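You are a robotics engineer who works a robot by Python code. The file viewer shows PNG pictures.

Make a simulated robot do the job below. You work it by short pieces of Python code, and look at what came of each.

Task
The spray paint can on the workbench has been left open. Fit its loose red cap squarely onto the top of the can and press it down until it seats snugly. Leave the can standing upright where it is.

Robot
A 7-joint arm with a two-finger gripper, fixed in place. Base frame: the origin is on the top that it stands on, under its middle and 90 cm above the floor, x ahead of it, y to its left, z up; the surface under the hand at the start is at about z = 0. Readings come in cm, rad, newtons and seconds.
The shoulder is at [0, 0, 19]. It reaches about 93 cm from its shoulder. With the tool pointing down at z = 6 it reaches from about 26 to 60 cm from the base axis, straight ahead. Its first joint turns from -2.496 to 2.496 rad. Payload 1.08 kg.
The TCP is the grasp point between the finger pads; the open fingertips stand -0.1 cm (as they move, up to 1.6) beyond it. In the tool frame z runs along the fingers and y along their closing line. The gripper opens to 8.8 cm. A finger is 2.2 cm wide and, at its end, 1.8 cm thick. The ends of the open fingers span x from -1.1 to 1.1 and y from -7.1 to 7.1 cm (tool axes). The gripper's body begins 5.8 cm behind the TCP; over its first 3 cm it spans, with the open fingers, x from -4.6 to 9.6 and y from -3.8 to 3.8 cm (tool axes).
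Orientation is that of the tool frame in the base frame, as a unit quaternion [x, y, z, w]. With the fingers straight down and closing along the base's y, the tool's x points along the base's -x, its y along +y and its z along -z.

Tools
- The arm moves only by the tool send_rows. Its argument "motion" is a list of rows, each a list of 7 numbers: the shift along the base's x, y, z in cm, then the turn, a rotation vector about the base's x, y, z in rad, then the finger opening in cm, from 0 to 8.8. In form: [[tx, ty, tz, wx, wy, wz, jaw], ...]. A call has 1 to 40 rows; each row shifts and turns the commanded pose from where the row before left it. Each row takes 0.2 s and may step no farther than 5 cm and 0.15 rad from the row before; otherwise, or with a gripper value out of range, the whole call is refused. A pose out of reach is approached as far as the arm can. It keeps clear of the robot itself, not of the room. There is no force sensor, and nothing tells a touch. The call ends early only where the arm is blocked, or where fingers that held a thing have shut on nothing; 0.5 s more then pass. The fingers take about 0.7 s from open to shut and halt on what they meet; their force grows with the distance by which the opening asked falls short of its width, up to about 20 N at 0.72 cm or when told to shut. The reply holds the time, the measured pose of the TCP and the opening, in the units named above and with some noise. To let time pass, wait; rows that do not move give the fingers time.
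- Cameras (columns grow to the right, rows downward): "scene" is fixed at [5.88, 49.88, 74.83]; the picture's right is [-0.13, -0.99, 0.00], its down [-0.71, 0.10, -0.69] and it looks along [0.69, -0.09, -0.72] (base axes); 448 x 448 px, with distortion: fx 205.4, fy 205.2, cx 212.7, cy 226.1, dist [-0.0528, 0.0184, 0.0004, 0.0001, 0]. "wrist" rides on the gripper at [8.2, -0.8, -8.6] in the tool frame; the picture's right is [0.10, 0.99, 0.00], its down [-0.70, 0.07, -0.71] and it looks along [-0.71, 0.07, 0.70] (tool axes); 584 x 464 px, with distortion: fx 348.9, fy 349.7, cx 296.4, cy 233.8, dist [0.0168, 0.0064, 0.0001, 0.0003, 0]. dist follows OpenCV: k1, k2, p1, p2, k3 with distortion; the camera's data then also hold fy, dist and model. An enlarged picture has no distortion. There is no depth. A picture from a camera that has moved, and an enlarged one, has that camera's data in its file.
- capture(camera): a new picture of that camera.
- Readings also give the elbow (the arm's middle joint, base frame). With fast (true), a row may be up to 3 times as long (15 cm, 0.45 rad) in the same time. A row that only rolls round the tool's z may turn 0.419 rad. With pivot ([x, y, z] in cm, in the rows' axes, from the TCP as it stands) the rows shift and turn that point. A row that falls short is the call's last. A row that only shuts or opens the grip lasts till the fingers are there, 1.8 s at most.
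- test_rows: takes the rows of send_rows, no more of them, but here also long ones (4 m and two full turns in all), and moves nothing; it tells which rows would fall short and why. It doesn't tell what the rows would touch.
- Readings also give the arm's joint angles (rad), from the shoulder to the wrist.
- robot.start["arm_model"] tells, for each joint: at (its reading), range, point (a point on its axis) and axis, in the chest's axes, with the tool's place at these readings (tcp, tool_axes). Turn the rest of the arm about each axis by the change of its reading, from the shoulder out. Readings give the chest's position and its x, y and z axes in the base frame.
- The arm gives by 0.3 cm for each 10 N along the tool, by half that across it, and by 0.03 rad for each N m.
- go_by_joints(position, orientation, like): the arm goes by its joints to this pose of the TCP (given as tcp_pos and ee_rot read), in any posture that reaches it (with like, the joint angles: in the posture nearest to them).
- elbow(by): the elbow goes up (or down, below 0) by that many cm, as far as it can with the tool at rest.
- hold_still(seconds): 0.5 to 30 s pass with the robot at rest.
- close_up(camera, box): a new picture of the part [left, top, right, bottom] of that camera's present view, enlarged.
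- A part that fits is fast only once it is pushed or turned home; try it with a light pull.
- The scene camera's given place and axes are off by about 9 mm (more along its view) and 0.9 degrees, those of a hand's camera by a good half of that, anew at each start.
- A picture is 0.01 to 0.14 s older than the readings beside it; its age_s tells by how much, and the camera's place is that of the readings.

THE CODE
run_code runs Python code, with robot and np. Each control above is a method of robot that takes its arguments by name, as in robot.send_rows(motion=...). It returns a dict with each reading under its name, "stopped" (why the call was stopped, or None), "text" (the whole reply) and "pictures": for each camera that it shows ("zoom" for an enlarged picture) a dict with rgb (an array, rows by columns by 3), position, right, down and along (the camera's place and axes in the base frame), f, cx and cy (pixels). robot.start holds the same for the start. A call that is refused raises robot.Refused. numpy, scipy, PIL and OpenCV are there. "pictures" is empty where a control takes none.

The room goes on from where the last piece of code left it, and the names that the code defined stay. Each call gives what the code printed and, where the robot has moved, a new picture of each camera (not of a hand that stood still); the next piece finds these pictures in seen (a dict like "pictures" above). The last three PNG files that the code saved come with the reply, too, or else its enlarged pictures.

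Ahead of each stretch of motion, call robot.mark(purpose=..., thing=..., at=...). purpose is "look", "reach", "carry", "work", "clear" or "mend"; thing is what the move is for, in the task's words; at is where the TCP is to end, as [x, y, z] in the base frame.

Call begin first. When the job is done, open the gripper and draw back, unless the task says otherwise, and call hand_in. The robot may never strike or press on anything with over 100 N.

Request:
begin()

```text
The code runs in /workdir/runs/start0.
t: 0.0
tcp_pos: [32.14, 25.34, 40.98]
ee_rot: [0.0, 1.0, -0.001, 0.0]
gripper_width: 8.81
joint angles: [-0.674, 0.134, 0.005, 0.257, -0.01, 0.571, 0.668]
elbow: [17.36, 13.21, 63.85]
chest position: [-0.01, 0.04, 27.42]
chest axes: [[1.0, 0.0, 0.0], [0.0, 1.0, 0.0], [0.0, 0.0, 1.0]]
at 0 s; pictures: scene, wrist
```

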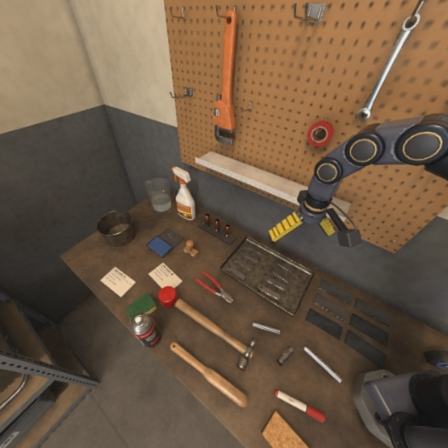

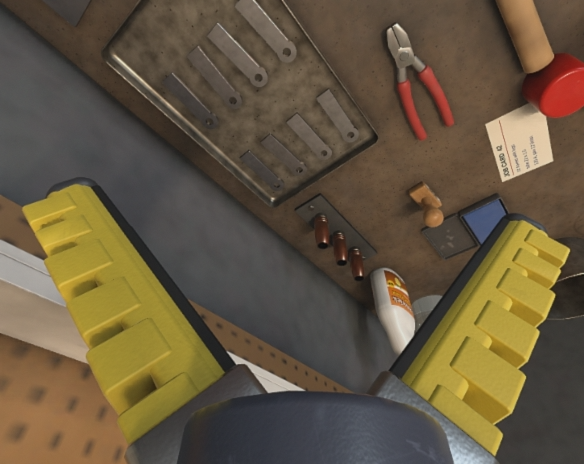

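```python
from PIL import Image
import cv2
print(robot.start.keys())
print(robot.start['arm_model'])
for k,v in robot.start['pictures'].items():
    print(k,{a:b for a,b in v.items() if a!='rgb'})
z1=robot.close_up(camera='scene',box=[115,275,195,355])
print(z1['text'])
print({a:b for a,b in z1['pictures']['zoom'].items() if a!='rgb'}, z1['pictures']['zoom']['rgb'].shape)
z2=robot.close_up(camera='wrist',box=[484,30,584,130])
z3=robot.close_up(camera='scene',box=[60,180,300,420])
```

```text
dict_keys(['stopped', 'text', 't', 'tcp_pos', 'ee_rot', 'gripper_width', 'joint angles', 'elbow', 'chest position', 'chest axes', 'pictures', 'arm_model'])
{'at': [-0.6744, 0.13491, 0.00559, 0.25569, -0.0103, 0.57125, 0.66864], 'range': [[-2.46091, 2.46091], [-0.41888, 0.64577], [-0.62832, 0.62832], [-0.29671, 0.64577], [-2.86234, 2.86234], [-0.68068, 0.68068], [-3.00197, 3.00197]], 'point': [[0.0, 0.0, -8.5], [1.76, 1.4, 10.96], [5.23, 4.14, 21.27], [17.29, 13.49, 36.43], [21.64, 16.93, 37.23], [32.19, 25.26, 30.95], [32.19, 25.26, 24.95]], 'axis': [[0.0, 0.0, -1.0], [-1.8733, 2.3432, 0.0], [1.4358, 1.1479, -0.7879], [-2.4838, 3.1351, 0.0411], [0.7767, 0.6135, 0.1426], [-1.8595, 2.3542, 0.0], [-0.0001, 0.0, -1.0]], 'slides': [False, False, False, False, False, False, False], 'tcp': [32.19, 25.26, 13.46], 'tool_axes': [[-1.0, 0.0, 0.0001], [0.0, 1.0, 0.0], [-0.0001, 0.0, -1.0]]}
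scene {'position': array([ 5.88, 49.88, 74.83]), 'right': array([-0.1341, -0.991 ,  0.    ]), 'down': array([-0.7148,  0.0968, -0.6926]), 'along': array([ 0.6864, -0.0929, -0.7213]), 'f': 205.4, 'cx': 212.7, 'cy': 226.1, 'fy': 205.2, 'dist': array([-0.0528,  0.0184,  0.0004,  0.0001,  0.    ]), 'model': 'radial', 'age_s': 0.096}
wrist {'position': array([24.  , 24.53, 49.53]), 'right': array([-0.1033,  0.9947,  0.0011]), 'down': array([0.7009, 0.072 , 0.7096]), 'along': array([ 0.7057,  0.0741, -0.7046]), 'f': 348.9, 'cx': 296.4, 'cy': 233.8, 'fy': 349.7, 'dist': array([0.0168, 0.0064, 0.0001, 0.0003, 0.    ]), 'model': 'radial', 'age_s': 0.033}
5.38 times; it has an f, cx and cy of its own
{'position': array([ 5.88, 49.88, 74.83]), 'right': array([-0.1341, -0.991 ,  0.    ]), 'down': array([-0.7148,  0.0968, -0.6926]), 'along': array([ 0.6864, -0.0929, -0.7213]), 'f': 1104.1, 'cx': 541.4, 'cy': -263.9, 'age_s': 0.096} (448, 448, 3)
at 0 s; pictures: 002_zoom.png, 003_zoom.png, 004_zoom.png
```

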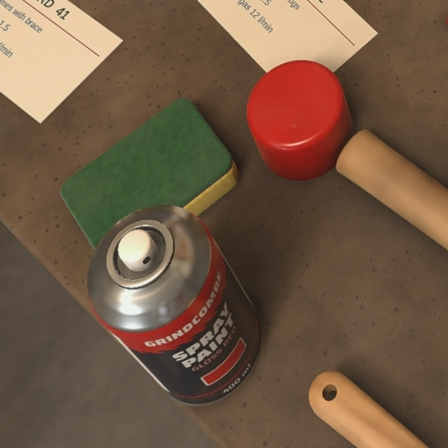

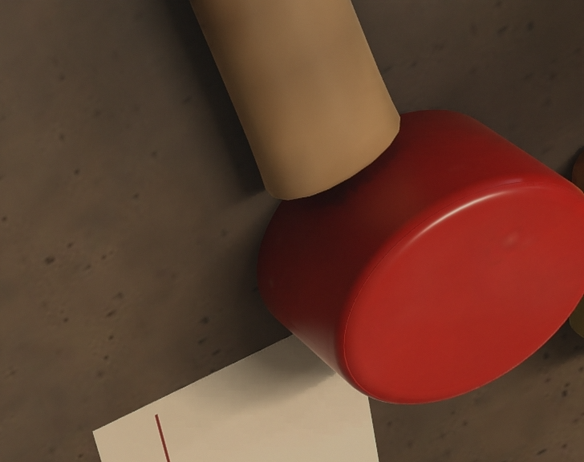

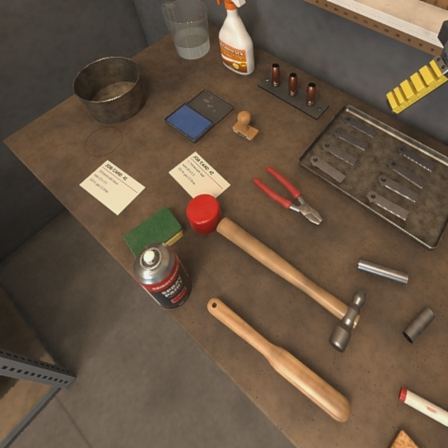

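```python
def ray(p,u,v):
    fx=p['f']; fy=p.get('fy',fx)
    if 'dist' in p:
        K=np.array([[fx,0,p['cx']],[0,fy,p['cy']],[0,0,1]])
        x,y=cv2.undistortPoints(np.array([[[u,v]]],float),K,np.array(p['dist'],float))[0,0]
    else: x,y=(u-p['cx'])/fx,(v-p['cy'])/fy
    d=x*np.array(p['right'])+y*np.array(p['down'])+np.array(p['along'])
    return np.array(p['position'],float),d/np.linalg.norm(d)
def onz(p,u,v,z):
    o,d=ray(p,u,v); return o+d*(z-o[2])/d[2]
def proj(p,P):
    P=np.atleast_2d(P)-np.array(p['position'])
    Xc=np.stack([P@np.array(p['right']),P@np.array(p['down']),P@np.array(p['along'])],1)
    fx=p['f']; fy=p.get('fy',fx)
    K=np.array([[fx,0,p['cx']],[0,fy,p['cy']],[0,0,1]])
    return cv2.projectPoints(Xc,np.zeros(3),np.zeros(3),K,np.array(p.get('dist',np.zeros(5)),float))[0][:,0]
def tri(rs):
    A=sum(np.eye(3)-np.outer(d,d) for o,d in rs); b=sum((np.eye(3)-np.outer(d,d))@o for o,d in rs)
    P=np.linalg.solve(A,b); return P,[np.linalg.norm(np.cross(P-o,d)) for o,d in rs]
Z1=z1['pictures']['zoom'];Z2=z2['pictures']['zoom'];Z3=z3['pictures']['zoom']
S0=robot.start['pictures']['scene'];W0=robot.start['pictures']['wrist']
print('cap top',tri([ray(Z1,296,104),ray(Z2,472,291)]))
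print('card corner',tri([ray(Z1,377,33),ray(Z2,93,432)]))
print('card corner2',tri([ray(Z3,193,152),ray(W0,503,182)]))
print('card corner3',tri([ray(Z3,169,172),ray(W0,553,162)]))
print('pliers',tri([ray(Z3,254,180),ray(W0,451,126)]))
print('pliers tip',tri([ray(Z3,320,222),ray(W0,394,25)]))
for z in (0,3,4,5): print(z,onz(Z1,296,104,z),onz(Z1,248,108,z),onz(Z1,345,100,z))
print('can base',onz(Z1,205,349,0))
for z in (14,16,18,20): print(z,onz(Z1,136,245,z),onz(Z1,150,270,z))
print('handle end',onz(Z1,352,150,2),onz(Z2,340,170,2), onz(Z3,330,300,2))
```

```text
cap top (array([40.26359697, 61.41301382,  5.11177156]), [np.float64(0.5660167723658458), np.float64(0.5660167723658414)])
card corner (array([47.95002384, 56.47177463, -0.46203184]), [np.float64(0.5154720231198814), np.float64(0.5154720231198642)])
card corner2 (array([58.32100868, 65.1855553 , -0.91286306]), [np.float64(0.4192347988985808), np.float64(0.41923479889859855)])
card corner3 (array([52.78000505, 70.14698645,  0.32430754]), [np.float64(0.3770805675716544), np.float64(0.37708056757165476)])
pliers (array([48.40604797, 51.09570326, -0.11563068]), [np.float64(0.38322934129618796), np.float64(0.3832293412961782)])
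pliers tip (array([36.09402433, 38.19890536,  0.8655919 ]), [np.float64(0.7994251959953352), np.float64(0.7994251959953486)])
0 [43.45089837 62.42527869  0.        ] [43.6061458 65.7970522  0.       ] [43.28525927 58.96495436  0.        ]
3 [41.94464827 61.92232752  3.        ] [42.09367169 65.15892368  3.        ] [41.78564978 58.60073061  3.        ]
4 [41.4425649  61.75467713  4.        ] [41.58951365 64.94621418  4.        ] [41.28577995 58.47932269  4.        ]
5 [40.94048154 61.58702674  5.        ] [41.08535562 64.73350468  5.        ] [40.78591012 58.35791478  5.        ]
can base [28.24319147 67.66259277  0.        ]
14 [29.62512227 68.32949433 14.        ] [28.24248851 67.45809232 14.        ]
16 [28.84441794 67.72290238 16.        ] [27.50724312 66.88015076 16.        ]
18 [28.06371361 67.11631042 18.        ] [26.77199773 66.30220921 18.        ]
20 [27.28300927 66.50971847 20.        ] [26.03675234 65.72426766 20.        ]
handle end [38.65501627 58.29840382  2.        ] [37.93134669 57.73036981  2.        ] [22.419068   39.68937969  2.        ]
at 0 s; pictures: none, as the robot has not moved
```

```python
from scipy.spatial.transform import Rotation as Rot
z4=robot.close_up(camera='scene',box=[260,165,370,275])
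cur=robot.start
def pose(r): return np.array(r['tcp_pos'],float),Rot.from_quat(r['ee_rot'])
def Rtool(az,tilt,flip=True):
    r=np.array([np.cos(az),np.sin(az),0]);Z=np.array([0,0,1.])
    z=-Z*np.cos(tilt)+r*np.sin(tilt)
    x=r*np.cos(tilt)+Z*np.sin(tilt)
    if not flip: x=-x
    return Rot.from_matrix(np.stack([x,np.cross(z,x),z],1))
p0,R0=pose(cur)
def test(P,R,jaw=8.8):
    return robot.test_rows(motion=[list(np.array(P)-p0)+list((R*R0.inv()).as_rotvec())+[jaw]])
azc=np.arctan2(61.5,40.5)
for tilt in (0,10,20,30,40,50):
    r=test([40.5,61.5,3],Rtool(azc,np.radians(tilt),False))
    print(tilt,r['text'])
print(r.keys())
```

```text
0 would fall short: row 1 (row 1: the arm can't take that pose from this posture; short by 20.6 cm and 0.384 rad; no clear posture reaches the last pose from here)
10 would fall short: row 1 (row 1: the arm can't take that pose from this posture; short by 16.2 cm and 0.314 rad; no clear posture reaches the last pose from here)
20 would fall short: row 1 (row 1: the arm can't take that pose from this posture; short by 11.0 cm and 0.209 rad; no clear posture reaches the last pose from here; it does with the tool turned by [0.436, -0.279, 0.0] rad about the base axes)
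30 would fall short: row 1 (row 1: the arm can't take that pose from this posture; short by 5.8 cm and 0.122 rad; no clear posture reaches the last pose from here; it does with the tool turned by [0.227, -0.14, 0.0] rad about the base axes)
40 would fall short: row 1 (row 1: joint 2 at its end (1 is at the shoulder); short by 1.6 cm and 0.035 rad; no clear posture reaches the last pose from here; it does with the tool turned by [0.227, 0.017, 0.122] rad about the base axes)
50 every row is in reach
dict_keys(['stopped', 'text', 'every row is in reach', 'pictures'])
at 0 s; pictures: scene, wrist, 005_zoom.png
```

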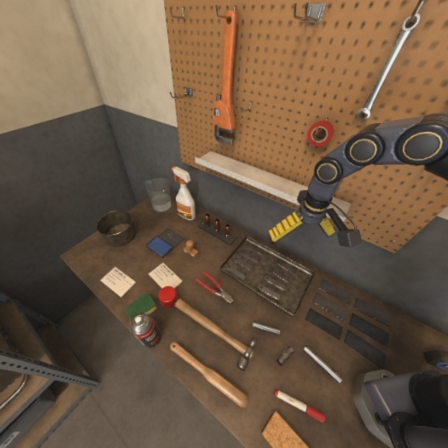

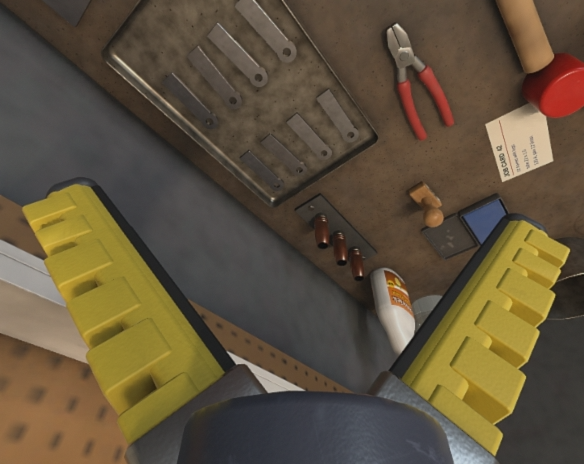

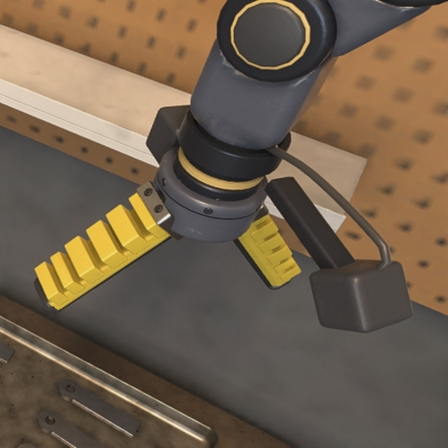

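```python
def to_tool_plane(p,pos,R,u,v,x):
    o,d=ray(p,u,v); o=R.inv().apply(o-pos); d=R.inv().apply(d)
    return o+d*(x-o[0])/d[0]
for uv in [(97,185),(235,365),(508,215),(390,372),(80,178),(48,192),(23,207),(571,248),(120,440),(500,450)]:
    print(uv,to_tool_plane(W0,p0,R0,*uv,1.1).round(2),to_tool_plane(W0,p0,R0,*uv,-1.1).round(2))
z5=robot.close_up(camera='wrist',box=[0,160,300,464])
z6=robot.close_up(camera='wrist',box=[284,160,584,464])
for daz in (-30,-15,0,15,30):
  for tilt in (45,55,65,75):
    r=test([40.5,61.5,3],Rtool(azc+np.radians(daz),np.radians(tilt),True))
    print(daz,tilt,r['text'])
```

```text
(97, 185) [ 1.1  -6.1  -0.06] [-1.1  -7.74  2.6 ]
(235, 365) [ 1.1  -1.35 -5.41] [-1.1  -1.51 -4.43]
(508, 215) [1.1  6.96 0.05] [-1.1   9.39  2.74]
(390, 372) [ 1.1   1.9  -5.42] [-1.1   2.75 -4.44]
(80, 178) [ 1.1  -6.69  0.21] [-1.1  -8.52  2.94]
(48, 192) [ 1.1  -7.25 -0.55] [-1.1  -9.25  1.96]
(23, 207) [ 1.1  -7.56 -1.24] [-1.1  -9.66  1.05]
(571, 248) [ 1.1   8.34 -1.29] [-1.1  11.21  0.98]
(120, 440) [ 1.1  -3.13 -6.78] [-1.1  -3.84 -6.23]
(500, 450) [ 1.1   3.7  -6.77] [-1.1   5.11 -6.22]
-30 45 would fall short: row 1 (row 1: joint 7 at its end (1 is at the shoulder); short by 14.7 cm and 0.75 rad; no clear posture reaches the last pose from here; it does with the tool turned by [0.157, 0.087, 0.192] rad about the base axes)
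-30 55 would fall short: row 1 (row 1: joint 2 at its end (1 is at the shoulder); short by 1.1 cm and 0.052 rad; no clear posture reaches the last pose from here; it does with the tool turned by [0.14, 0.07, 0.209] rad about the base axes)
-30 65 would fall short: row 1 (row 1: joint 2 at its end (1 is at the shoulder); short by 0.9 cm and 0.035 rad; no clear posture reaches the last pose from here; it does with the tool turned by [0.105, 0.052, 0.244] rad about the base axes)
-30 75 would fall short: row 1 (row 1: joint 2 at its end (1 is at the shoulder); short by 1.4 cm and 0.07 rad; no clear posture reaches the last pose from here; it does with the tool turned by [0.052, 0.035, 0.244] rad about the base axes)
-15 45 would fall short: row 1 (row 1: the arm would meet the robot's body; short by 4.9 cm and 0.227 rad; no clear posture reaches the last pose from here; it does with the tool turned by [0.14, 0.122, 0.192] rad about the base axes)
-15 55 every row is in reach
-15 65 would fall short: row 1 (row 1: the arm would meet the robot's body; short by 13.5 cm and 0.646 rad; another posture of the arm reaches the last pose)
-15 75 would fall short: row 1 (row 1: the arm would meet the robot's body; short by 7.1 cm and 0.332 rad; another posture of the arm reaches the last pose)
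0 45 would fall short: row 1 (row 1: joint 2, 7 at its end (1 is at the shoulder); short by 0.4 cm and 0.017 rad; no clear posture reaches the last pose from here; it does with the tool turned by [0.227, 0.0, 0.14] rad about the base axes)
0 55 every row is in reach
0 65 every row is in reach
0 75 every row is in reach
15 45 would fall short: row 1 (row 1: joint 2 at its end (1 is at the shoulder); short by 1.1 cm and 0.035 rad; no clear posture reaches the last pose from here; it does with the tool turned by [0.244, -0.087, 0.0] rad about the base axes)
15 55 every row is in reach
15 65 every row is in reach
15 75 every row is in reach
30 45 would fall short: row 1 (row 1: joint 2 at its end (1 is at the shoulder); short by 4.5 cm and 0.157 rad; no clear posture reaches the last pose from here; it does with the tool turned by [0.175, -0.14, -0.122] rad about the base axes)
30 55 would fall short: row 1 (row 1: joint 2 at its end (1 is at the shoulder); short by 2.3 cm and 0.087 rad; no clear posture reaches the last pose from here; it does with the tool turned by [0.175, -0.122, -0.157] rad about the base axes)
30 65 would fall short: row 1 (row 1: joint 2 at its end (1 is at the shoulder); short by 1.8 cm and 0.07 rad; no clear posture reaches the last pose from here; it does with the tool turned by [0.0, -0.105, -0.244] rad about the base axes)
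30 75 would fall short: row 1 (row 1: joint 2 at its end (1 is at the shoulder); short by 2.6 cm and 0.087 rad; no clear posture reaches the last pose from here; it does with the tool turned by [0.0, -0.07, -0.244] rad about the base axes)
at 0 s; pictures: scene, wrist, 013_zoom.png, 014_zoom.png
```

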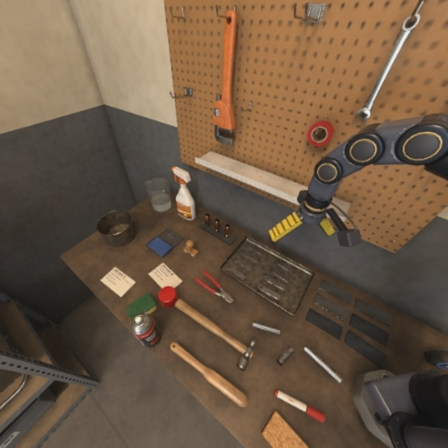

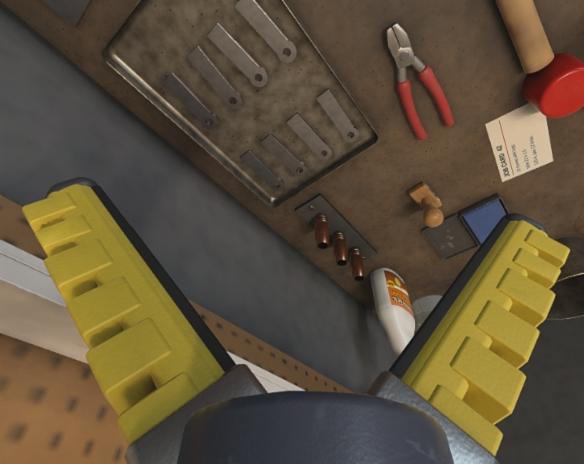

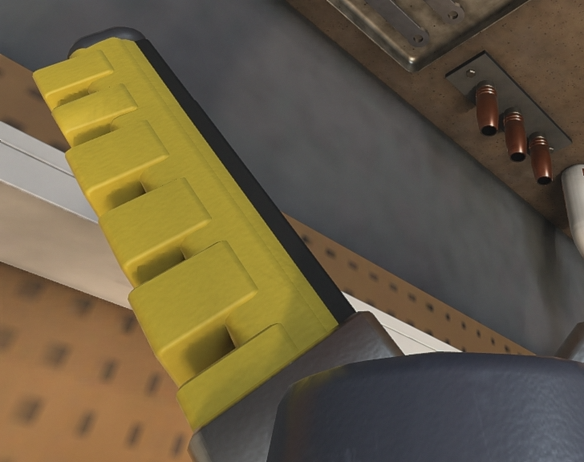

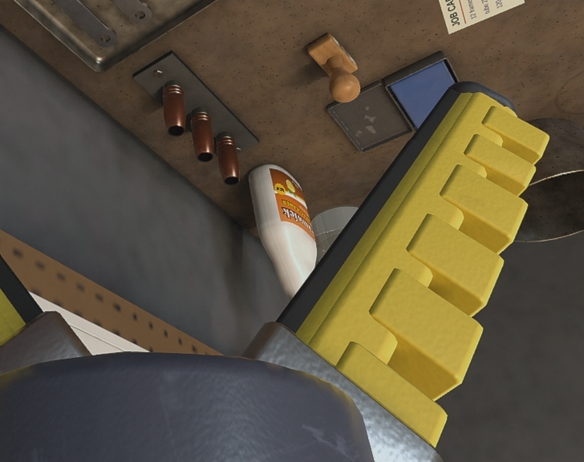

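```python
print('wall',onz(S0,240,232,0),onz(S0,380,300,0))
print('sponge',[onz(Z1,u,v,2.5).round(1) for u,v in [(237,168),(187,97),(60,188),(185,207)]])
print('handle',[onz(Z1,u,v,1.5).round(1) for u,v in [(367,130),(337,172),(447,187),(447,248)]])
print('handle W',[onz(Z2,u,v,1.5).round(1) for u,v in [(270,195),(400,120),(192,0),(352,0)]])
from scipy.spatial.transform import Slerp
def path_rows(pa,Ra,poses):
    rows=[];p=np.array(pa,float);R=Ra
    for P,Rn,j in poses:
        rows.append([float(x) for x in list(np.array(P)-p)+list((Rn*R.inv()).as_rotvec())+[j]]);p=np.array(P,float);R=Rn
    return rows
AZ=np.radians(70);TILT=np.radians(57)
Rg=Rtool(AZ,TILT)
zt=Rg.apply([0,0,1])
Pg=np.array([40.5,61.5,3.5])-1.3*np.array([np.cos(AZ),np.sin(AZ),0])
Ppre=Pg-zt*4+np.array([0,0,6])
print(Pg,Ppre,np.degrees((Rg*R0.inv()).magnitude()))
sl=Slerp([0,1],Rot.concatenate([R0,Rg]))
def bez(pts,s):
    pts=[np.array(p,float) for p in pts]
    while len(pts)>1: pts=[a*(1-s)+b*s for a,b in zip(pts[:-1],pts[1:])]
    return pts[0]
N=24
poses=[]
for i in range(1,N+1):
    s=i/N
    poses.append((bez([p0,[36,52,30],Ppre],s),sl(min(1,s/0.75)),8.8))
rows=path_rows(p0,R0,poses+[(Pg,Rg,8.8)])
print(np.round(np.array([p for p,_,_ in poses]),1))
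print(max(np.linalg.norm(r[3:6]) for r in rows))
print(robot.test_rows(motion=rows)['text'])
for az2 in (70,75,80):
    R2=Rtool(np.radians(az2),TILT)
    rows=path_rows(p0,R0,poses+[(Pg,Rg,8.8),(Pg+[0,0,20],Rg,8.8),([28,66.3,25],R2,8.8),([28,66.3,14],R2,8.8)])
    print(az2,robot.test_rows(motion=rows)['text'])
za=robot.close_up(camera='scene',box=[110,293,185,368])
```

```text
wall [71.29776558 27.47323008  0.        ] [ 29.45631863 -18.17424798   0.        ]
sponge [array([38.2, 65.8,  2.5]), array([43.7, 69.5,  2.5]), array([38.4, 77.1,  2.5]), array([36.1, 69. ,  2.5])]
handle [array([40.2, 57.3,  1.5]), array([37.5, 59.4,  1.5]), array([35.5, 52.2,  1.5]), array([31.7, 52.5,  1.5])]
handle W [array([38.9, 56.5,  1.5]), array([36.6, 59. ,  1.5]), array([34.4, 51.6,  1.5]), array([34. , 55.8,  1.5])]
[40.05537381 60.27839959  3.5       ] [38.9080049  57.12602942 11.67855614] 119.51277509954876
[[32.5 27.5 40.1]
 [32.8 29.6 39.1]
 [33.1 31.7 38.1]
 [33.4 33.6 37.1]
 [33.7 35.5 36.1]
 [34.  37.3 35. ]
 [34.3 39.1 34. ]
 [34.6 40.7 32.8]
 [34.9 42.3 31.7]
 [35.2 43.8 30.6]
 [35.5 45.3 29.4]
 [35.8 46.6 28.2]
 [36.  47.9 26.9]
 [36.3 49.1 25.7]
 [36.6 50.3 24.4]
 [36.9 51.3 23.1]
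 [37.1 52.3 21.7]
 [37.4 53.2 20.4]
 [37.7 54.1 19. ]
 [37.9 54.8 17.6]
 [38.2 55.5 16.1]
 [38.4 56.1 14.7]
 [38.7 56.7 13.2]
 [38.9 57.1 11.7]]
0.11588285687125699
every row is in reach
70 every row is in reach
75 every row is in reach
80 every row is in reach
at 0 s; pictures: scene, wrist, 040_zoom.png
```

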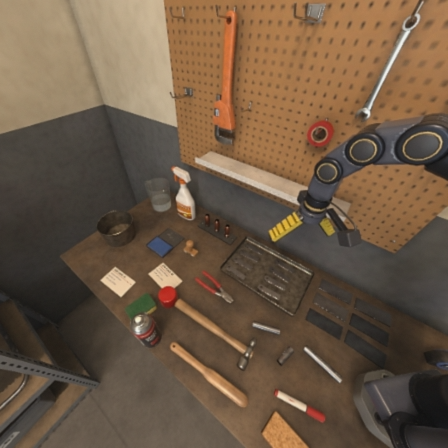

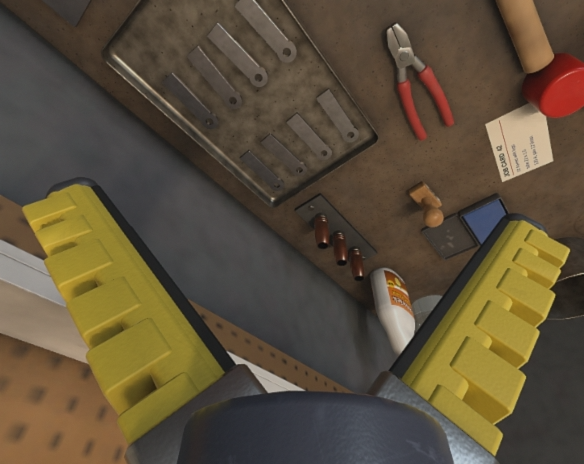

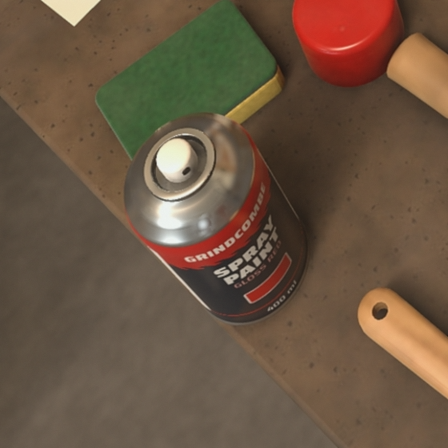

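```python
robot.mark(purpose='reach',thing='red cap',at=[float(x) for x in Pg])
views=[dict(pic=W0,r=robot.start)]
def show(r):
    print({k:r[k] for k in ('stopped','t','tcp_pos','ee_rot','gripper_width','joint angles')})
cur=robot.send_rows(motion=path_rows(p0,R0,poses[:18]))
cmdP,cmdR=poses[17][0],poses[17][1]
show(cur);print(cmdP,cmdR.as_quat())
c=robot.capture(camera='wrist');print(c.keys())
W1=c['pictures']['wrist'];views.append(dict(pic=W1,r=cur))
S1=robot.capture(camera='scene')['pictures']['scene']
```

```text
{'stopped': None, 't': 5.0, 'tcp_pos': [37.51, 52.95, 20.22], 'ee_rot': [0.718, 0.506, 0.391, -0.275], 'gripper_width': 8.81, 'joint angles': [-1.285, 0.318, 0.405, 0.311, 1.45, 0.079, 0.962]}
[37.39450276 53.21714155 20.38043783] [ 0.71988483  0.50406879  0.39086557 -0.27368702]
dict_keys(['stopped', 'text', 'taken', 'pictures'])
at 5 s; pictures: scene, wrist
```

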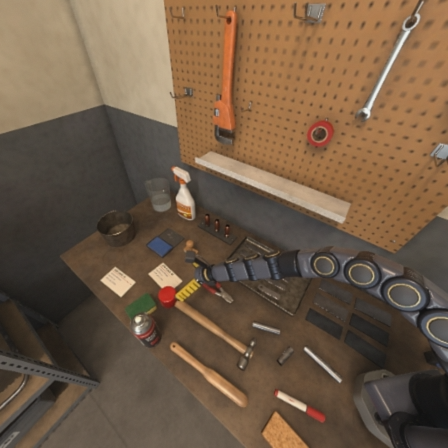

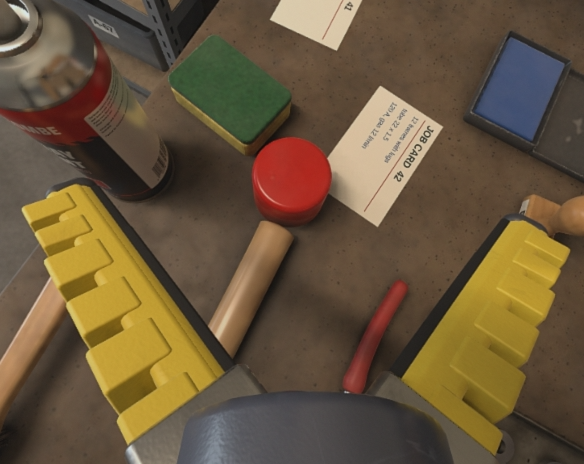

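```python
A1=robot.close_up(camera='wrist',box=[225,125,360,232])['pictures']['zoom']
A2=robot.close_up(camera='wrist',box=[260,0,584,257])['pictures']['zoom']
A3=robot.close_up(camera='scene',box=[95,210,205,320])['pictures']['zoom']
for a in (W1,A1,A2,A3): print({k:v for k,v in a.items() if k!='rgb'},a['rgb'].shape)
```

```text
{'position': array([35.71, 50.81, 31.71]), 'right': array([ 0.9547, -0.2843,  0.0887]), 'down': array([-0.2621, -0.9434, -0.203 ]), 'along': array([ 0.1414,  0.1706, -0.9751]), 'f': 348.9, 'cx': 296.4, 'cy': 233.8, 'fy': 349.7, 'dist': array([0.0168, 0.0064, 0.0001, 0.0003, 0.    ]), 'model': 'radial', 'age_s': 0.032} (464, 584, 3)
{'position': array([35.71, 50.81, 31.71]), 'right': array([ 0.9547, -0.2843,  0.0887]), 'down': array([-0.2621, -0.9434, -0.203 ]), 'along': array([ 0.1414,  0.1706, -0.9751]), 'f': 1510.5, 'cx': 308.7, 'cy': 469.3, 'age_s': 0.032} (462, 584, 3)
{'position': array([35.71, 50.81, 31.71]), 'right': array([ 0.9547, -0.2843,  0.0887]), 'down': array([-0.2621, -0.9434, -0.203 ]), 'along': array([ 0.1414,  0.1706, -0.9751]), 'f': 633.7, 'cx': 67.6, 'cy': 419.9, 'age_s': 0.032} (462, 584, 3)
{'position': array([ 5.88, 49.88, 74.83]), 'right': array([-0.1341, -0.991 ,  0.    ]), 'down': array([-0.7148,  0.0968, -0.6926]), 'along': array([ 0.6864, -0.0929, -0.7213]), 'f': 815.2, 'cx': 478.5, 'cy': 65.5, 'age_s': 0.061} (448, 448, 3)
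at 5 s; pictures: 046_zoom.png, 047_zoom.png, 048_zoom.png
```

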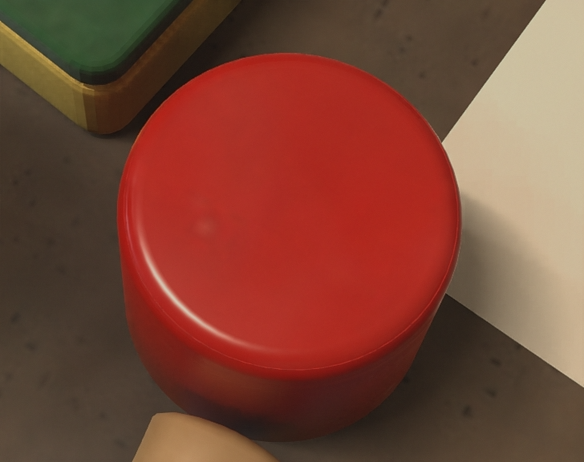

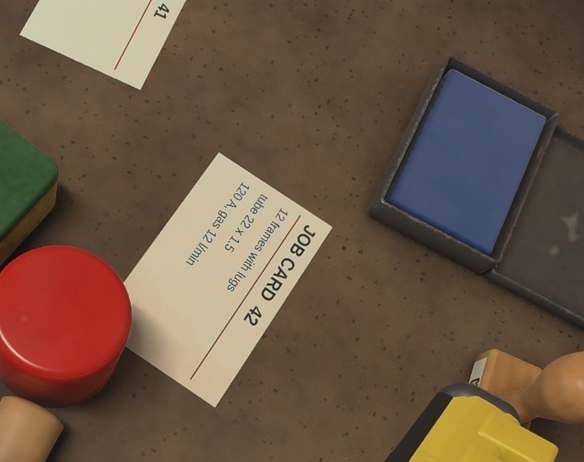

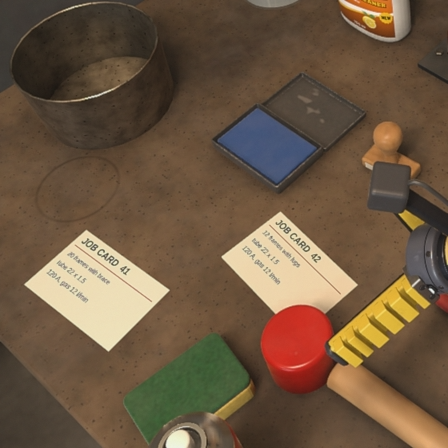

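```python
from scipy.optimize import least_squares
from scipy.spatial import ConvexHull
def is_scene(p): return abs(p['position'][2]-74.83)<0.01
def corr(p,c):
    c=c[6:12] if is_scene(p) else c[0:6]
    M=np.stack([p['right'],p['down'],p['along']],1)
    q=dict(p);q['position']=np.array(p['position'])+M@c[:3]
    M2=M@Rot.from_rotvec(c[3:6]).as_matrix()
    q['right'],q['down'],q['along']=M2.T
    return q
def red_contour(p,seed,thr=0.30):
    im=cv2.GaussianBlur(p['rgb'].astype(np.float32),(0,0),0.8)
    s=(im[...,0]-im[...,1])/(im[...,0]+im[...,1]+8)
    m=(s>thr).astype(np.uint8)
    m=cv2.morphologyEx(m,cv2.MORPH_CLOSE,np.ones((5,5),np.uint8))
    cs,_=cv2.findContours(m,cv2.RETR_EXTERNAL,cv2.CHAIN_APPROX_NONE)
    for c in cs:
        if cv2.pointPolygonTest(c,(float(seed[0]),float(seed[1])),False)>0:
            c=c[:,0].astype(float);h,w=m.shape
            return c[(c[:,0]>2)&(c[:,0]<w-3)&(c[:,1]>2)&(c[:,1]<h-3)]
TH=np.linspace(0,2*np.pi,90,endpoint=False)
def ring(r,z): return np.stack([r*np.cos(TH),r*np.sin(TH),np.full_like(TH,z)],1)
def cap_pts(r,h,f=0.35,rb=None):
    return np.concatenate([ring(rb or r,0)]+[ring(r-f+f*np.cos(a),h-f+f*np.sin(a)) for a in np.linspace(0,np.pi/2,5)])
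def sil_res(p,P,cont):
    uv=proj(p,P);H=ConvexHull(uv)
    return (cont@H.equations[:,:2].T+H.equations[:,2]).max(1)
obs={'A':[(A2,215.5,407),(A3,357.5,285),(Z2,93,432),(Z1,377,33)],
'B':[(A2,333,228),(A3,279,211.5),(W0,503,182)],
'C':[(A2,219.5,152.5),(A3,221.5,257),(W0,553,162)],
'A2':[(A2,140.5,89),(A3,169,290),(Z1,122,41)],'D2':[(A2,20,34),(A3,108.5,350),(Z1,41,122)],
'L':[(A2,191,379),(Z2,157,415),(Z1,353,48)]}
conts=[(A1,red_contour(A1,(290,200))[::8]),(Z1,red_contour(Z1,(296,104))[::5]),(Z2,red_contour(Z2,(470,290))[::8])]
names=list(obs)
X0=np.concatenate([np.zeros(12),[0],[40.5,61.5,3.1,4.5]]+[onz(*obs[n][0],0)[:2] for n in names])
sig=np.array([.35]*3+[.006]*3+[.55,.55,.8]+[.01]*3)
def res(X):
    c=X[:12];out=[c/sig,[X[12]/0.2]]
    for i,n in enumerate(names):
        P=np.r_[X[17+2*i:19+2*i],X[12]+0.03]
        for p,u,v in obs[n]: out.append((proj(corr(p,c),P)[0]-[u,v])/p['f']/0.0015)
    P=cap_pts(X[15],X[16])+[X[13],X[14],X[12]]
    for p,ct in conts: out.append(sil_res(corr(p,c),P,ct)/p['f']/0.0015*0.4)
    return np.concatenate(out)
sol=least_squares(res,X0,loss='soft_l1',x_scale=np.r_[sig,np.ones(len(X0)-12)*.3]);X=sol.x
sol=least_squares(res,X,loss='cauchy',x_scale=np.r_[sig,np.ones(len(X0)-12)*.3]);X=sol.x
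np.set_printoptions(precision=3,suppress=True,linewidth=150)
print(X[:17]);print(res(X)[:51])
CAL=X[:12]
ims=[]
for p,ct in conts:
    im=p['rgb'].copy()
    for u,v in ct: cv2.circle(im,(int(u),int(v)),1,(0,255,0),-1)
    for u,v in proj(corr(p,CAL),np.r_[ring(X[15],0),ring(X[15]-.35,X[16])]+[X[13],X[14],X[12]]): cv2.circle(im,(int(round(u)),int(round(v))),1,(0,200,255),-1)
    ims.append(im[:448])
Image.fromarray(np.concatenate(ims,1)).save('fit.png')
```

```text
[-0.12   0.073  0.614  0.003 -0.008  0.001  0.137 -0.041 -1.291 -0.002  0.017 -0.004  0.004 40.377 60.462  3.222  4.862]
[-0.342  0.208  1.754  0.525 -1.392  0.22   0.25  -0.074 -1.614 -0.233  1.75  -0.368  0.018 -0.057  0.309 -0.402 -0.127  0.106  0.271 -0.089  0.108
 -0.066 -0.904  0.771  0.642 -1.064 -0.122  0.299  0.044 -0.135 -0.147  0.166 -1.795 -0.156 -0.103  0.069  0.083  0.199 -0.424  0.252  0.151  0.019
  0.399 -0.419  0.052 -0.318  0.067  0.133  0.319  0.275 -1.624]
at 5 s; pictures: fit.png
```

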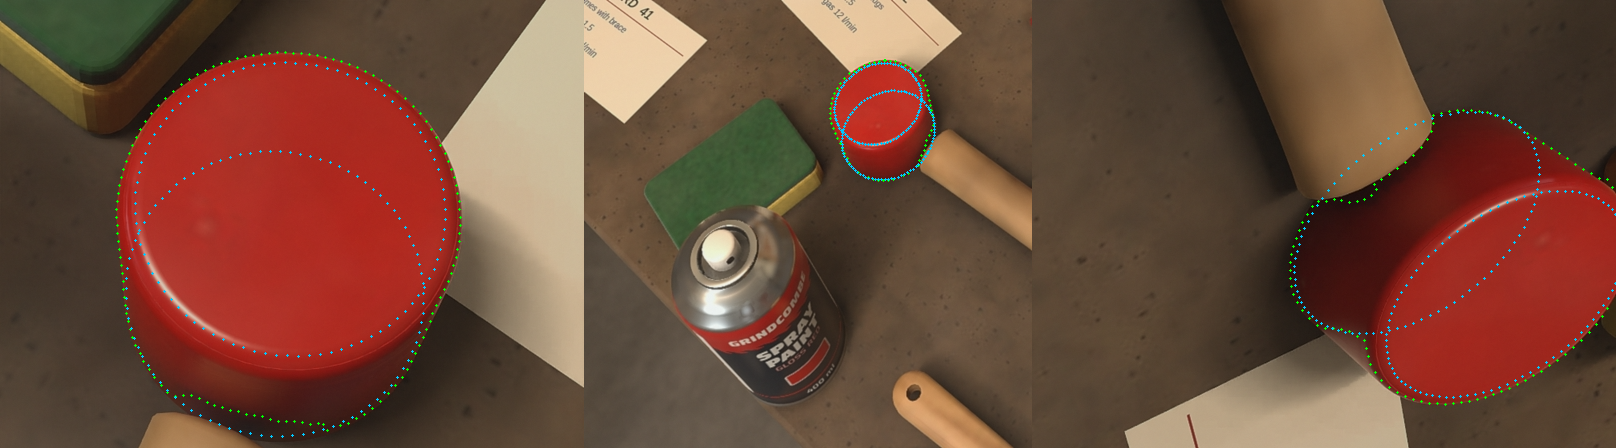

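```python
p1,R1=pose(cur)
Wc=corr(W1,CAL)
for uv in [(97,185),(235,365),(508,215),(390,372),(80,178),(520,213),(48,192),(23,207),(571,248),(120,440),(500,450)]:
    print(uv,to_tool_plane(Wc,p1,R1,*uv,1.1).round(2))
print('handle',[onz(Wc,u,v,1.3).round(1) for u,v in [(261,222),(294,238),(210,327),(235,358)]])
print('handle end tri',tri([ray(Wc,279,224),ray(corr(Z1,CAL),348,148),ray(corr(Z2,CAL),352,180)]))
print('sponge',tri([ray(corr(A1,CAL),97,80),ray(corr(Z1,CAL),235,168)]))
B1=robot.close_up(camera='scene',box=[165,235,245,315])['pictures']['zoom']
B2=robot.close_up(camera='wrist',box=[0,0,270,215])['pictures']['zoom']
Z4=corr(z4['pictures']['zoom'],CAL)
im=Z4['rgb'].copy()
for z,r,col in [(-5.8,2.5,(255,0,0)),(-7,3,(0,255,0)),(-8.8,3,(0,255,255)),(-12,3.5,(255,0,255))]:
    for u,v in proj(Z4,R0.apply(ring(r,z))+p0): cv2.circle(im,(int(u),int(v)),1,col,-1)
for P in [(-4.6,1,-8.8),(-4.6,-1,-8.8),(1.1,5.6,-.1),(1.1,-5.6,-.1)]:
    u,v=proj(Z4,R0.apply(P)+p0)[0];cv2.circle(im,(int(u),int(v)),3,(255,255,255),-1)
Image.fromarray(np.concatenate([im,B1['rgb'],B2['rgb'][:448]],1)).save('g.png')
```

```text
(97, 185) [ 1.1  -6.13 -0.01]
(235, 365) [ 1.1  -1.59 -5.09]
(508, 215) [1.1  6.17 0.06]
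(390, 372) [ 1.1   1.46 -5.08]
(80, 178) [ 1.1  -6.7   0.25]
(520, 213) [1.1  6.62 0.2 ]
(48, 192) [ 1.1  -7.23 -0.47]
(23, 207) [ 1.1  -7.52 -1.13]
(571, 248) [ 1.1   7.46 -1.21]
(120, 440) [ 1.1  -3.26 -6.39]
(500, 450) [ 1.1   3.16 -6.35]
handle [array([37.1, 58.1,  1.3]), array([39.5, 56. ,  1.3]), array([30.8, 50.8,  1.3]), array([32.1, 47.9,  1.3])]
handle end tri (array([38.416, 57.364,  1.816]), [np.float64(0.07626595868190301), np.float64(0.30069201327388834), np.float64(0.22819098124654644)])
sponge (array([37.647, 64.811,  2.395]), [np.float64(0.18427252496518887), np.float64(0.18427252496516938)])
at 5 s; pictures: g.png
```

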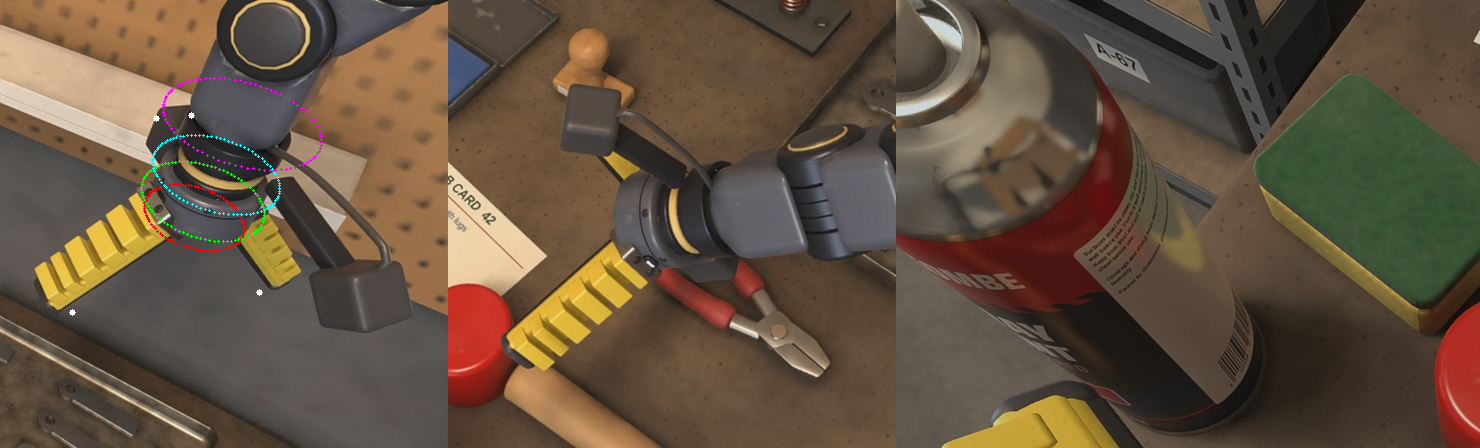

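```python
print(R1.inv().apply(W1['position']-p1), R0.inv().apply(W0['position']-p0), seen['wrist']['position'])
CAP=np.array([X[13],X[14],0]);rad=np.array([np.cos(AZ),np.sin(AZ),0]);lat=np.array([-np.sin(AZ),np.cos(AZ),0])
Pg=CAP-1.85*rad+[0,0,3.1]
def ease(n): 
    t=np.arange(1,n+1)/n
    return 0.35*t+0.65*(3*t**2-2*t**3)
def go(poses):
    global cur,cmdP,cmdR
    cur=robot.send_rows(motion=path_rows(cmdP,cmdR,poses))
    cmdP,cmdR=np.array(poses[-1][0]),poses[-1][1]
    show(cur);p,R=pose(cur);print('cmd',cmdP,'err',p-cmdP,(R*cmdR.inv()).as_rotvec())
robot.mark(purpose='reach',thing='red cap',at=[float(x) for x in Pg])
ps=[(bez([cmdP,Pg-2.0*rad+[0,0,4],Pg],s),Rg,8.8-1.3*min(1,(i+1)/4)) for i,s in enumerate(ease(11))]
t=robot.test_rows(motion=path_rows(cmdP,cmdR,ps));print(t['text'])
if t.get('every row is in reach') is not None or 'every row' in t['text']:
    go(ps)
    W2=robot.capture(camera='wrist')['pictures']['wrist'];r2=cur
    C1=robot.close_up(camera='scene',box=[135,262,215,342])['pictures']['zoom']
```

```text
[ 8.226 -0.965 -8.441] [ 8.14  -0.827 -8.548] [35.71 50.81 31.71]
every row is in reach
{'stopped': None, 't': 7.5, 'tcp_pos': [39.88, 58.68, 3.13], 'ee_rot': [0.719, 0.505, 0.391, -0.273], 'gripper_width': 7.56, 'joint angles': [-1.244, 0.572, 0.246, 0.129, 1.667, 0.143, 1.26]}
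cmd [39.745 58.724  3.1  ] err [ 0.135 -0.044  0.03 ] [-0.001 -0.002  0.002]
at 8 s; pictures: scene, wrist, 054_zoom.png
```

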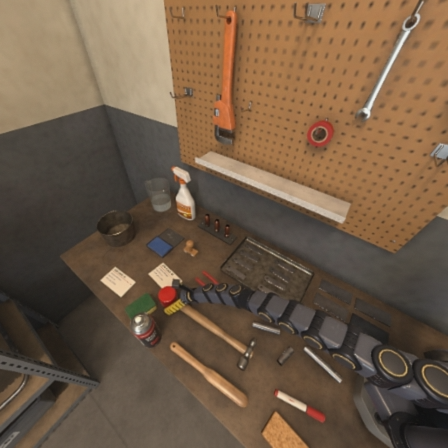

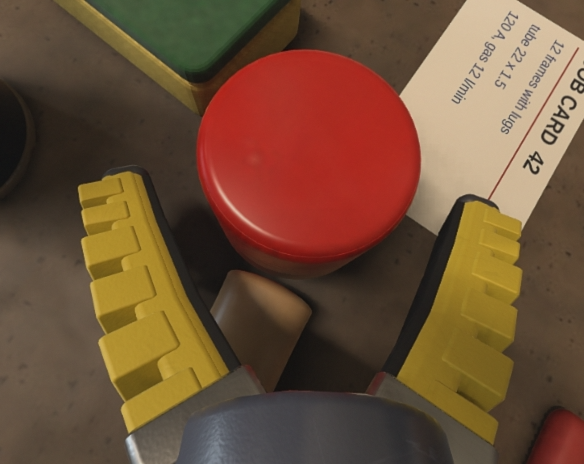

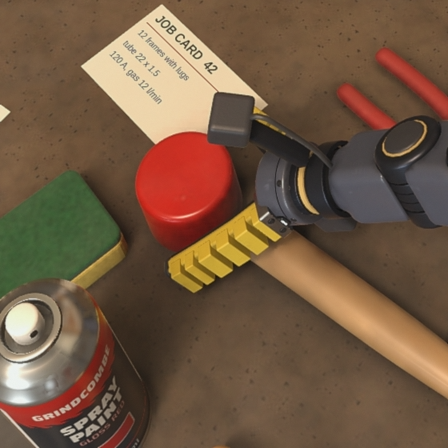

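```python
D1=robot.close_up(camera='wrist',box=[40,150,330,380])['pictures']['zoom']
D2=robot.close_up(camera='wrist',box=[290,160,580,390])['pictures']['zoom']
D3=robot.close_up(camera='wrist',box=[184,0,584,318])['pictures']['zoom']
```

```text
at 8 s; pictures: 056_zoom.png, 057_zoom.png, 058_zoom.png
```

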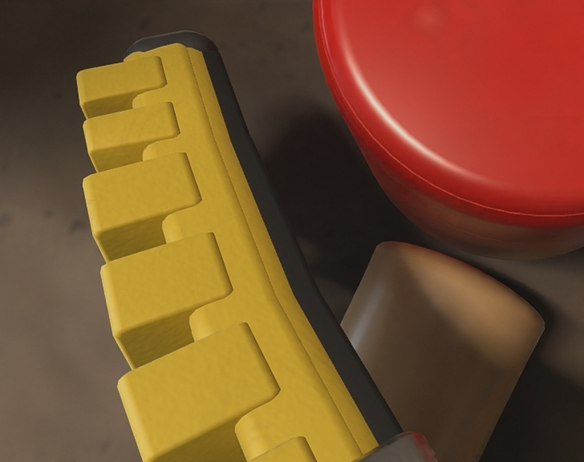

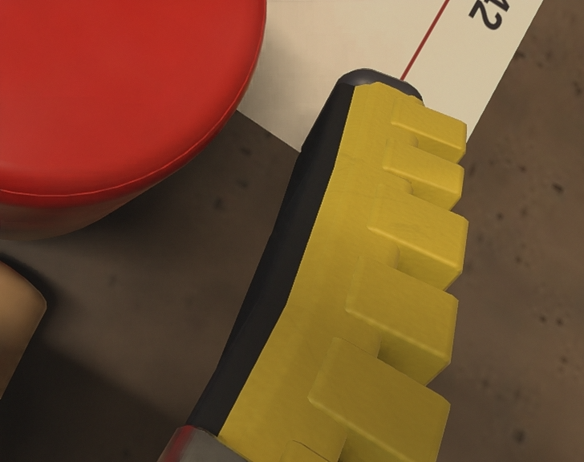

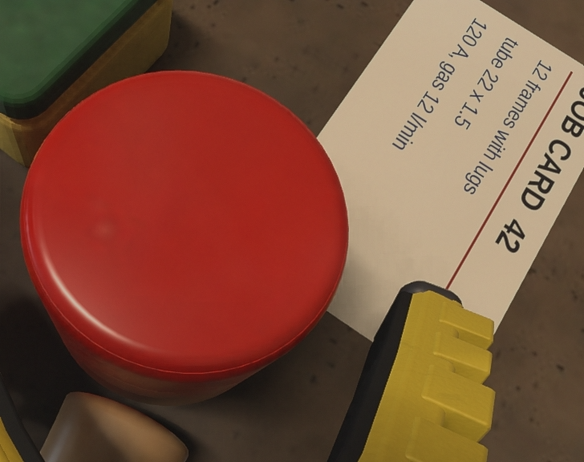

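```python
def hand_pose(p):
    # tool pose implied by the camera data of a wrist picture
    M=np.stack([p['right'],p['down'],p['along']],1)
    R=Rot.from_matrix(M)*RCT.inv()
    return np.array(p['position'])-R.apply(PCT),R
p2,R2=pose(r2)
cams=[(W0,p0,R0),(W2,p2,R2)]
for w,p,R in cams: print(R.inv().apply(w['position']-p),(R.inv()*Rot.from_matrix(np.stack([w['right'],w['down'],w['along']],1))).as_rotvec())
PCT=np.array([8.17,-0.82,-8.57]);RCT=R0.inv()*Rot.from_matrix(np.stack([W0['right'],W0['down'],W0['along']],1))
obs['Lt']=[(A2,328.5,215),(D3,572,72)]
conts.append((D3,red_contour(D3,(200,200))[::8]))
names=list(obs)
X0=np.concatenate([X[:17]]+[onz(*obs[n][0],0)[:2] for n in names])
sol=least_squares(res,X0,loss='soft_l1',x_scale=np.r_[sig,np.ones(len(X0)-12)*.3]);X=sol.x
sol=least_squares(res,X,loss='cauchy',x_scale=np.r_[sig,np.ones(len(X0)-12)*.3]);X=sol.x
print(X[:17]);CAL=X[:12]
ph,Rh=hand_pose(W2);print(ph)
for D,pts in ((D1,[(190,32),(203,52),(217,45),(232,140),(262,220),(296,298),(340,378),(378,445)]),(D2,[(365,69),(356,86),(340,78),(335,160),(311,235),(287,303),(250,375),(220,432)])):
    for uv in pts: print(uv,to_tool_plane(corr(D,CAL),ph,Rh,*uv,1.1).round(2))
print('cap rel',(np.r_[X[13:15],0]-ph)@rad,(np.r_[X[13:15],0]-ph)@lat)
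```

```text
[ 8.14  -0.827 -8.548] [-0.642 -0.574  1.386]
[ 8.106 -0.865 -8.672] [-0.638 -0.577  1.387]
[-0.1   -0.028  0.933 -0.002 -0.005 -0.006  0.063  0.136 -0.225 -0.002  0.015 -0.011  0.024 40.427 60.301  3.183  4.866]
[39.753 58.606  3.13 ]
(190, 32) [ 1.1  -5.01  0.79]
(203, 52) [ 1.1  -4.69  0.35]
(217, 45) [ 1.1  -4.55  0.54]
(232, 140) [ 1.1  -3.8  -1.39]
(262, 220) [ 1.1  -3.11 -2.66]
(296, 298) [ 1.1  -2.5  -3.67]
(340, 378) [ 1.1  -1.89 -4.55]
(378, 445) [ 1.1  -1.44 -5.18]
(365, 69) [1.1  5.32 0.84]
(356, 86) [1.1  5.01 0.39]
(340, 78) [1.1  4.81 0.55]
(335, 160) [ 1.1   4.14 -1.27]
(311, 235) [ 1.1   3.4  -2.61]
(287, 303) [ 1.1   2.82 -3.6 ]
(250, 375) [ 1.1   2.19 -4.49]
(220, 432) [ 1.1   1.75 -5.1 ]
cap rel 1.822707382845936 -0.05382277066614718
at 8 s; pictures: none, as the robot has not moved
```

```python
ph1,Rh1=hand_pose(W1)
for uv in [(217,270),(232,283),(287,276)]:
    print(uv,to_tool_plane(corr(B1,CAL),ph1,Rh1,*uv,-4.6).round(2))
for uv in [(146,143),(163,108),(190,105)]:
    print(uv,to_tool_plane(corr(z4['pictures']['zoom'],CAL),p0,R0,*uv,-4.6).round(2))
for uv in [(230,270),(312,310),(211,315),(277,388),(270,280)]:
    for z in (1.3,2.6):
        P=onz(corr(W2,CAL),*uv,z)-ph;print(uv,z,round(P@rad,2),round(P@lat,2),end=' | ')
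    print()
Image.fromarray(np.concatenate([cv2.resize(B1['rgb'][160:320,150:330],None,fx=4,fy=4,interpolation=cv2.INTER_CUBIC),cv2.resize(z4['pictures']['zoom']['rgb'][90:250,120:300],None,fx=4,fy=4,interpolation=cv2.INTER_CUBIC)],1)).save('b.png')
```

```text
(217, 270) [-4.6   0.1  -4.22]
(232, 283) [-4.6  -0.81 -5.46]
(287, 276) [-4.6  -0.77 -8.91]
(146, 143) [-4.6   1.71 -6.99]
(163, 108) [-4.6   1.54 -9.28]
(190, 105) [-4.6   0.08 -9.34]
(230, 270) 1.3 -1.41 2.21 | (230, 270) 2.6 -1.53 2.06 | 
(312, 310) 1.3 -2.59 -0.77 | (312, 310) 2.6 -2.59 -0.6 | 
(211, 315) 1.3 -2.98 2.69 | (211, 315) 2.6 -2.93 2.49 | 
(277, 388) 1.3 -5.19 0.26 | (277, 388) 2.6 -4.91 0.32 | 
(270, 280) 1.3 -1.66 0.78 | (270, 280) 2.6 -1.75 0.78 |
at 8 s; pictures: b.png
```

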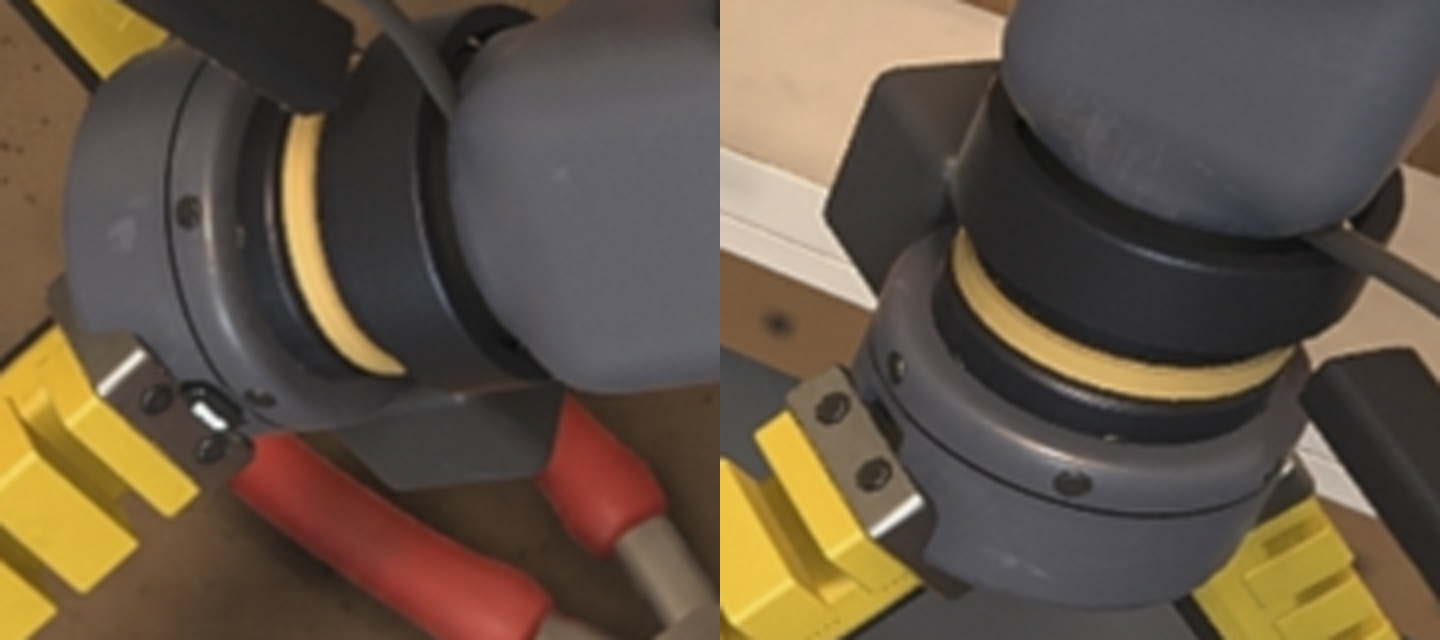

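```python
AZ=np.radians(74);Rg=Rtool(AZ,TILT)
rad=np.array([np.cos(AZ),np.sin(AZ),0]);lat=np.array([-np.sin(AZ),np.cos(AZ),0])
CAP=np.array([40.40,60.40,0])
Pg=CAP-0.8*rad+[0,0,2.6]
robot.mark(purpose='reach',thing='red cap',at=[float(x) for x in Pg])
ps=[((cmdP+Pg)/2,Rtool(np.radians(72),TILT),7.5),(Pg,Rg,7.5),(Pg,Rg,7.0),(Pg,Rg,6.4),(Pg,Rg,5.6),(Pg,Rg,0.0)]
t=robot.test_rows(motion=path_rows(cmdP,cmdR,ps));print(t['text'])
if 'every row is in reach' in t['text']:
    go(ps)
    W3=robot.capture(camera='wrist')['pictures']['wrist'];r3=cur
    C2=robot.close_up(camera='scene',box=[135,262,215,342])['pictures']['zoom']
```

```text
every row is in reach
{'stopped': None, 't': 9.9, 'tcp_pos': [40.26, 59.62, 2.51], 'ee_rot': [0.703, 0.528, 0.381, -0.285], 'gripper_width': 6.16, 'joint angles': [-1.066, 0.588, 0.134, 0.103, 1.536, 0.143, 1.374]}
cmd [40.179 59.631  2.6  ] err [ 0.081 -0.011 -0.09 ] [-0.003 -0.001 -0.004]
at 10 s; pictures: scene, wrist, 062_zoom.png
```

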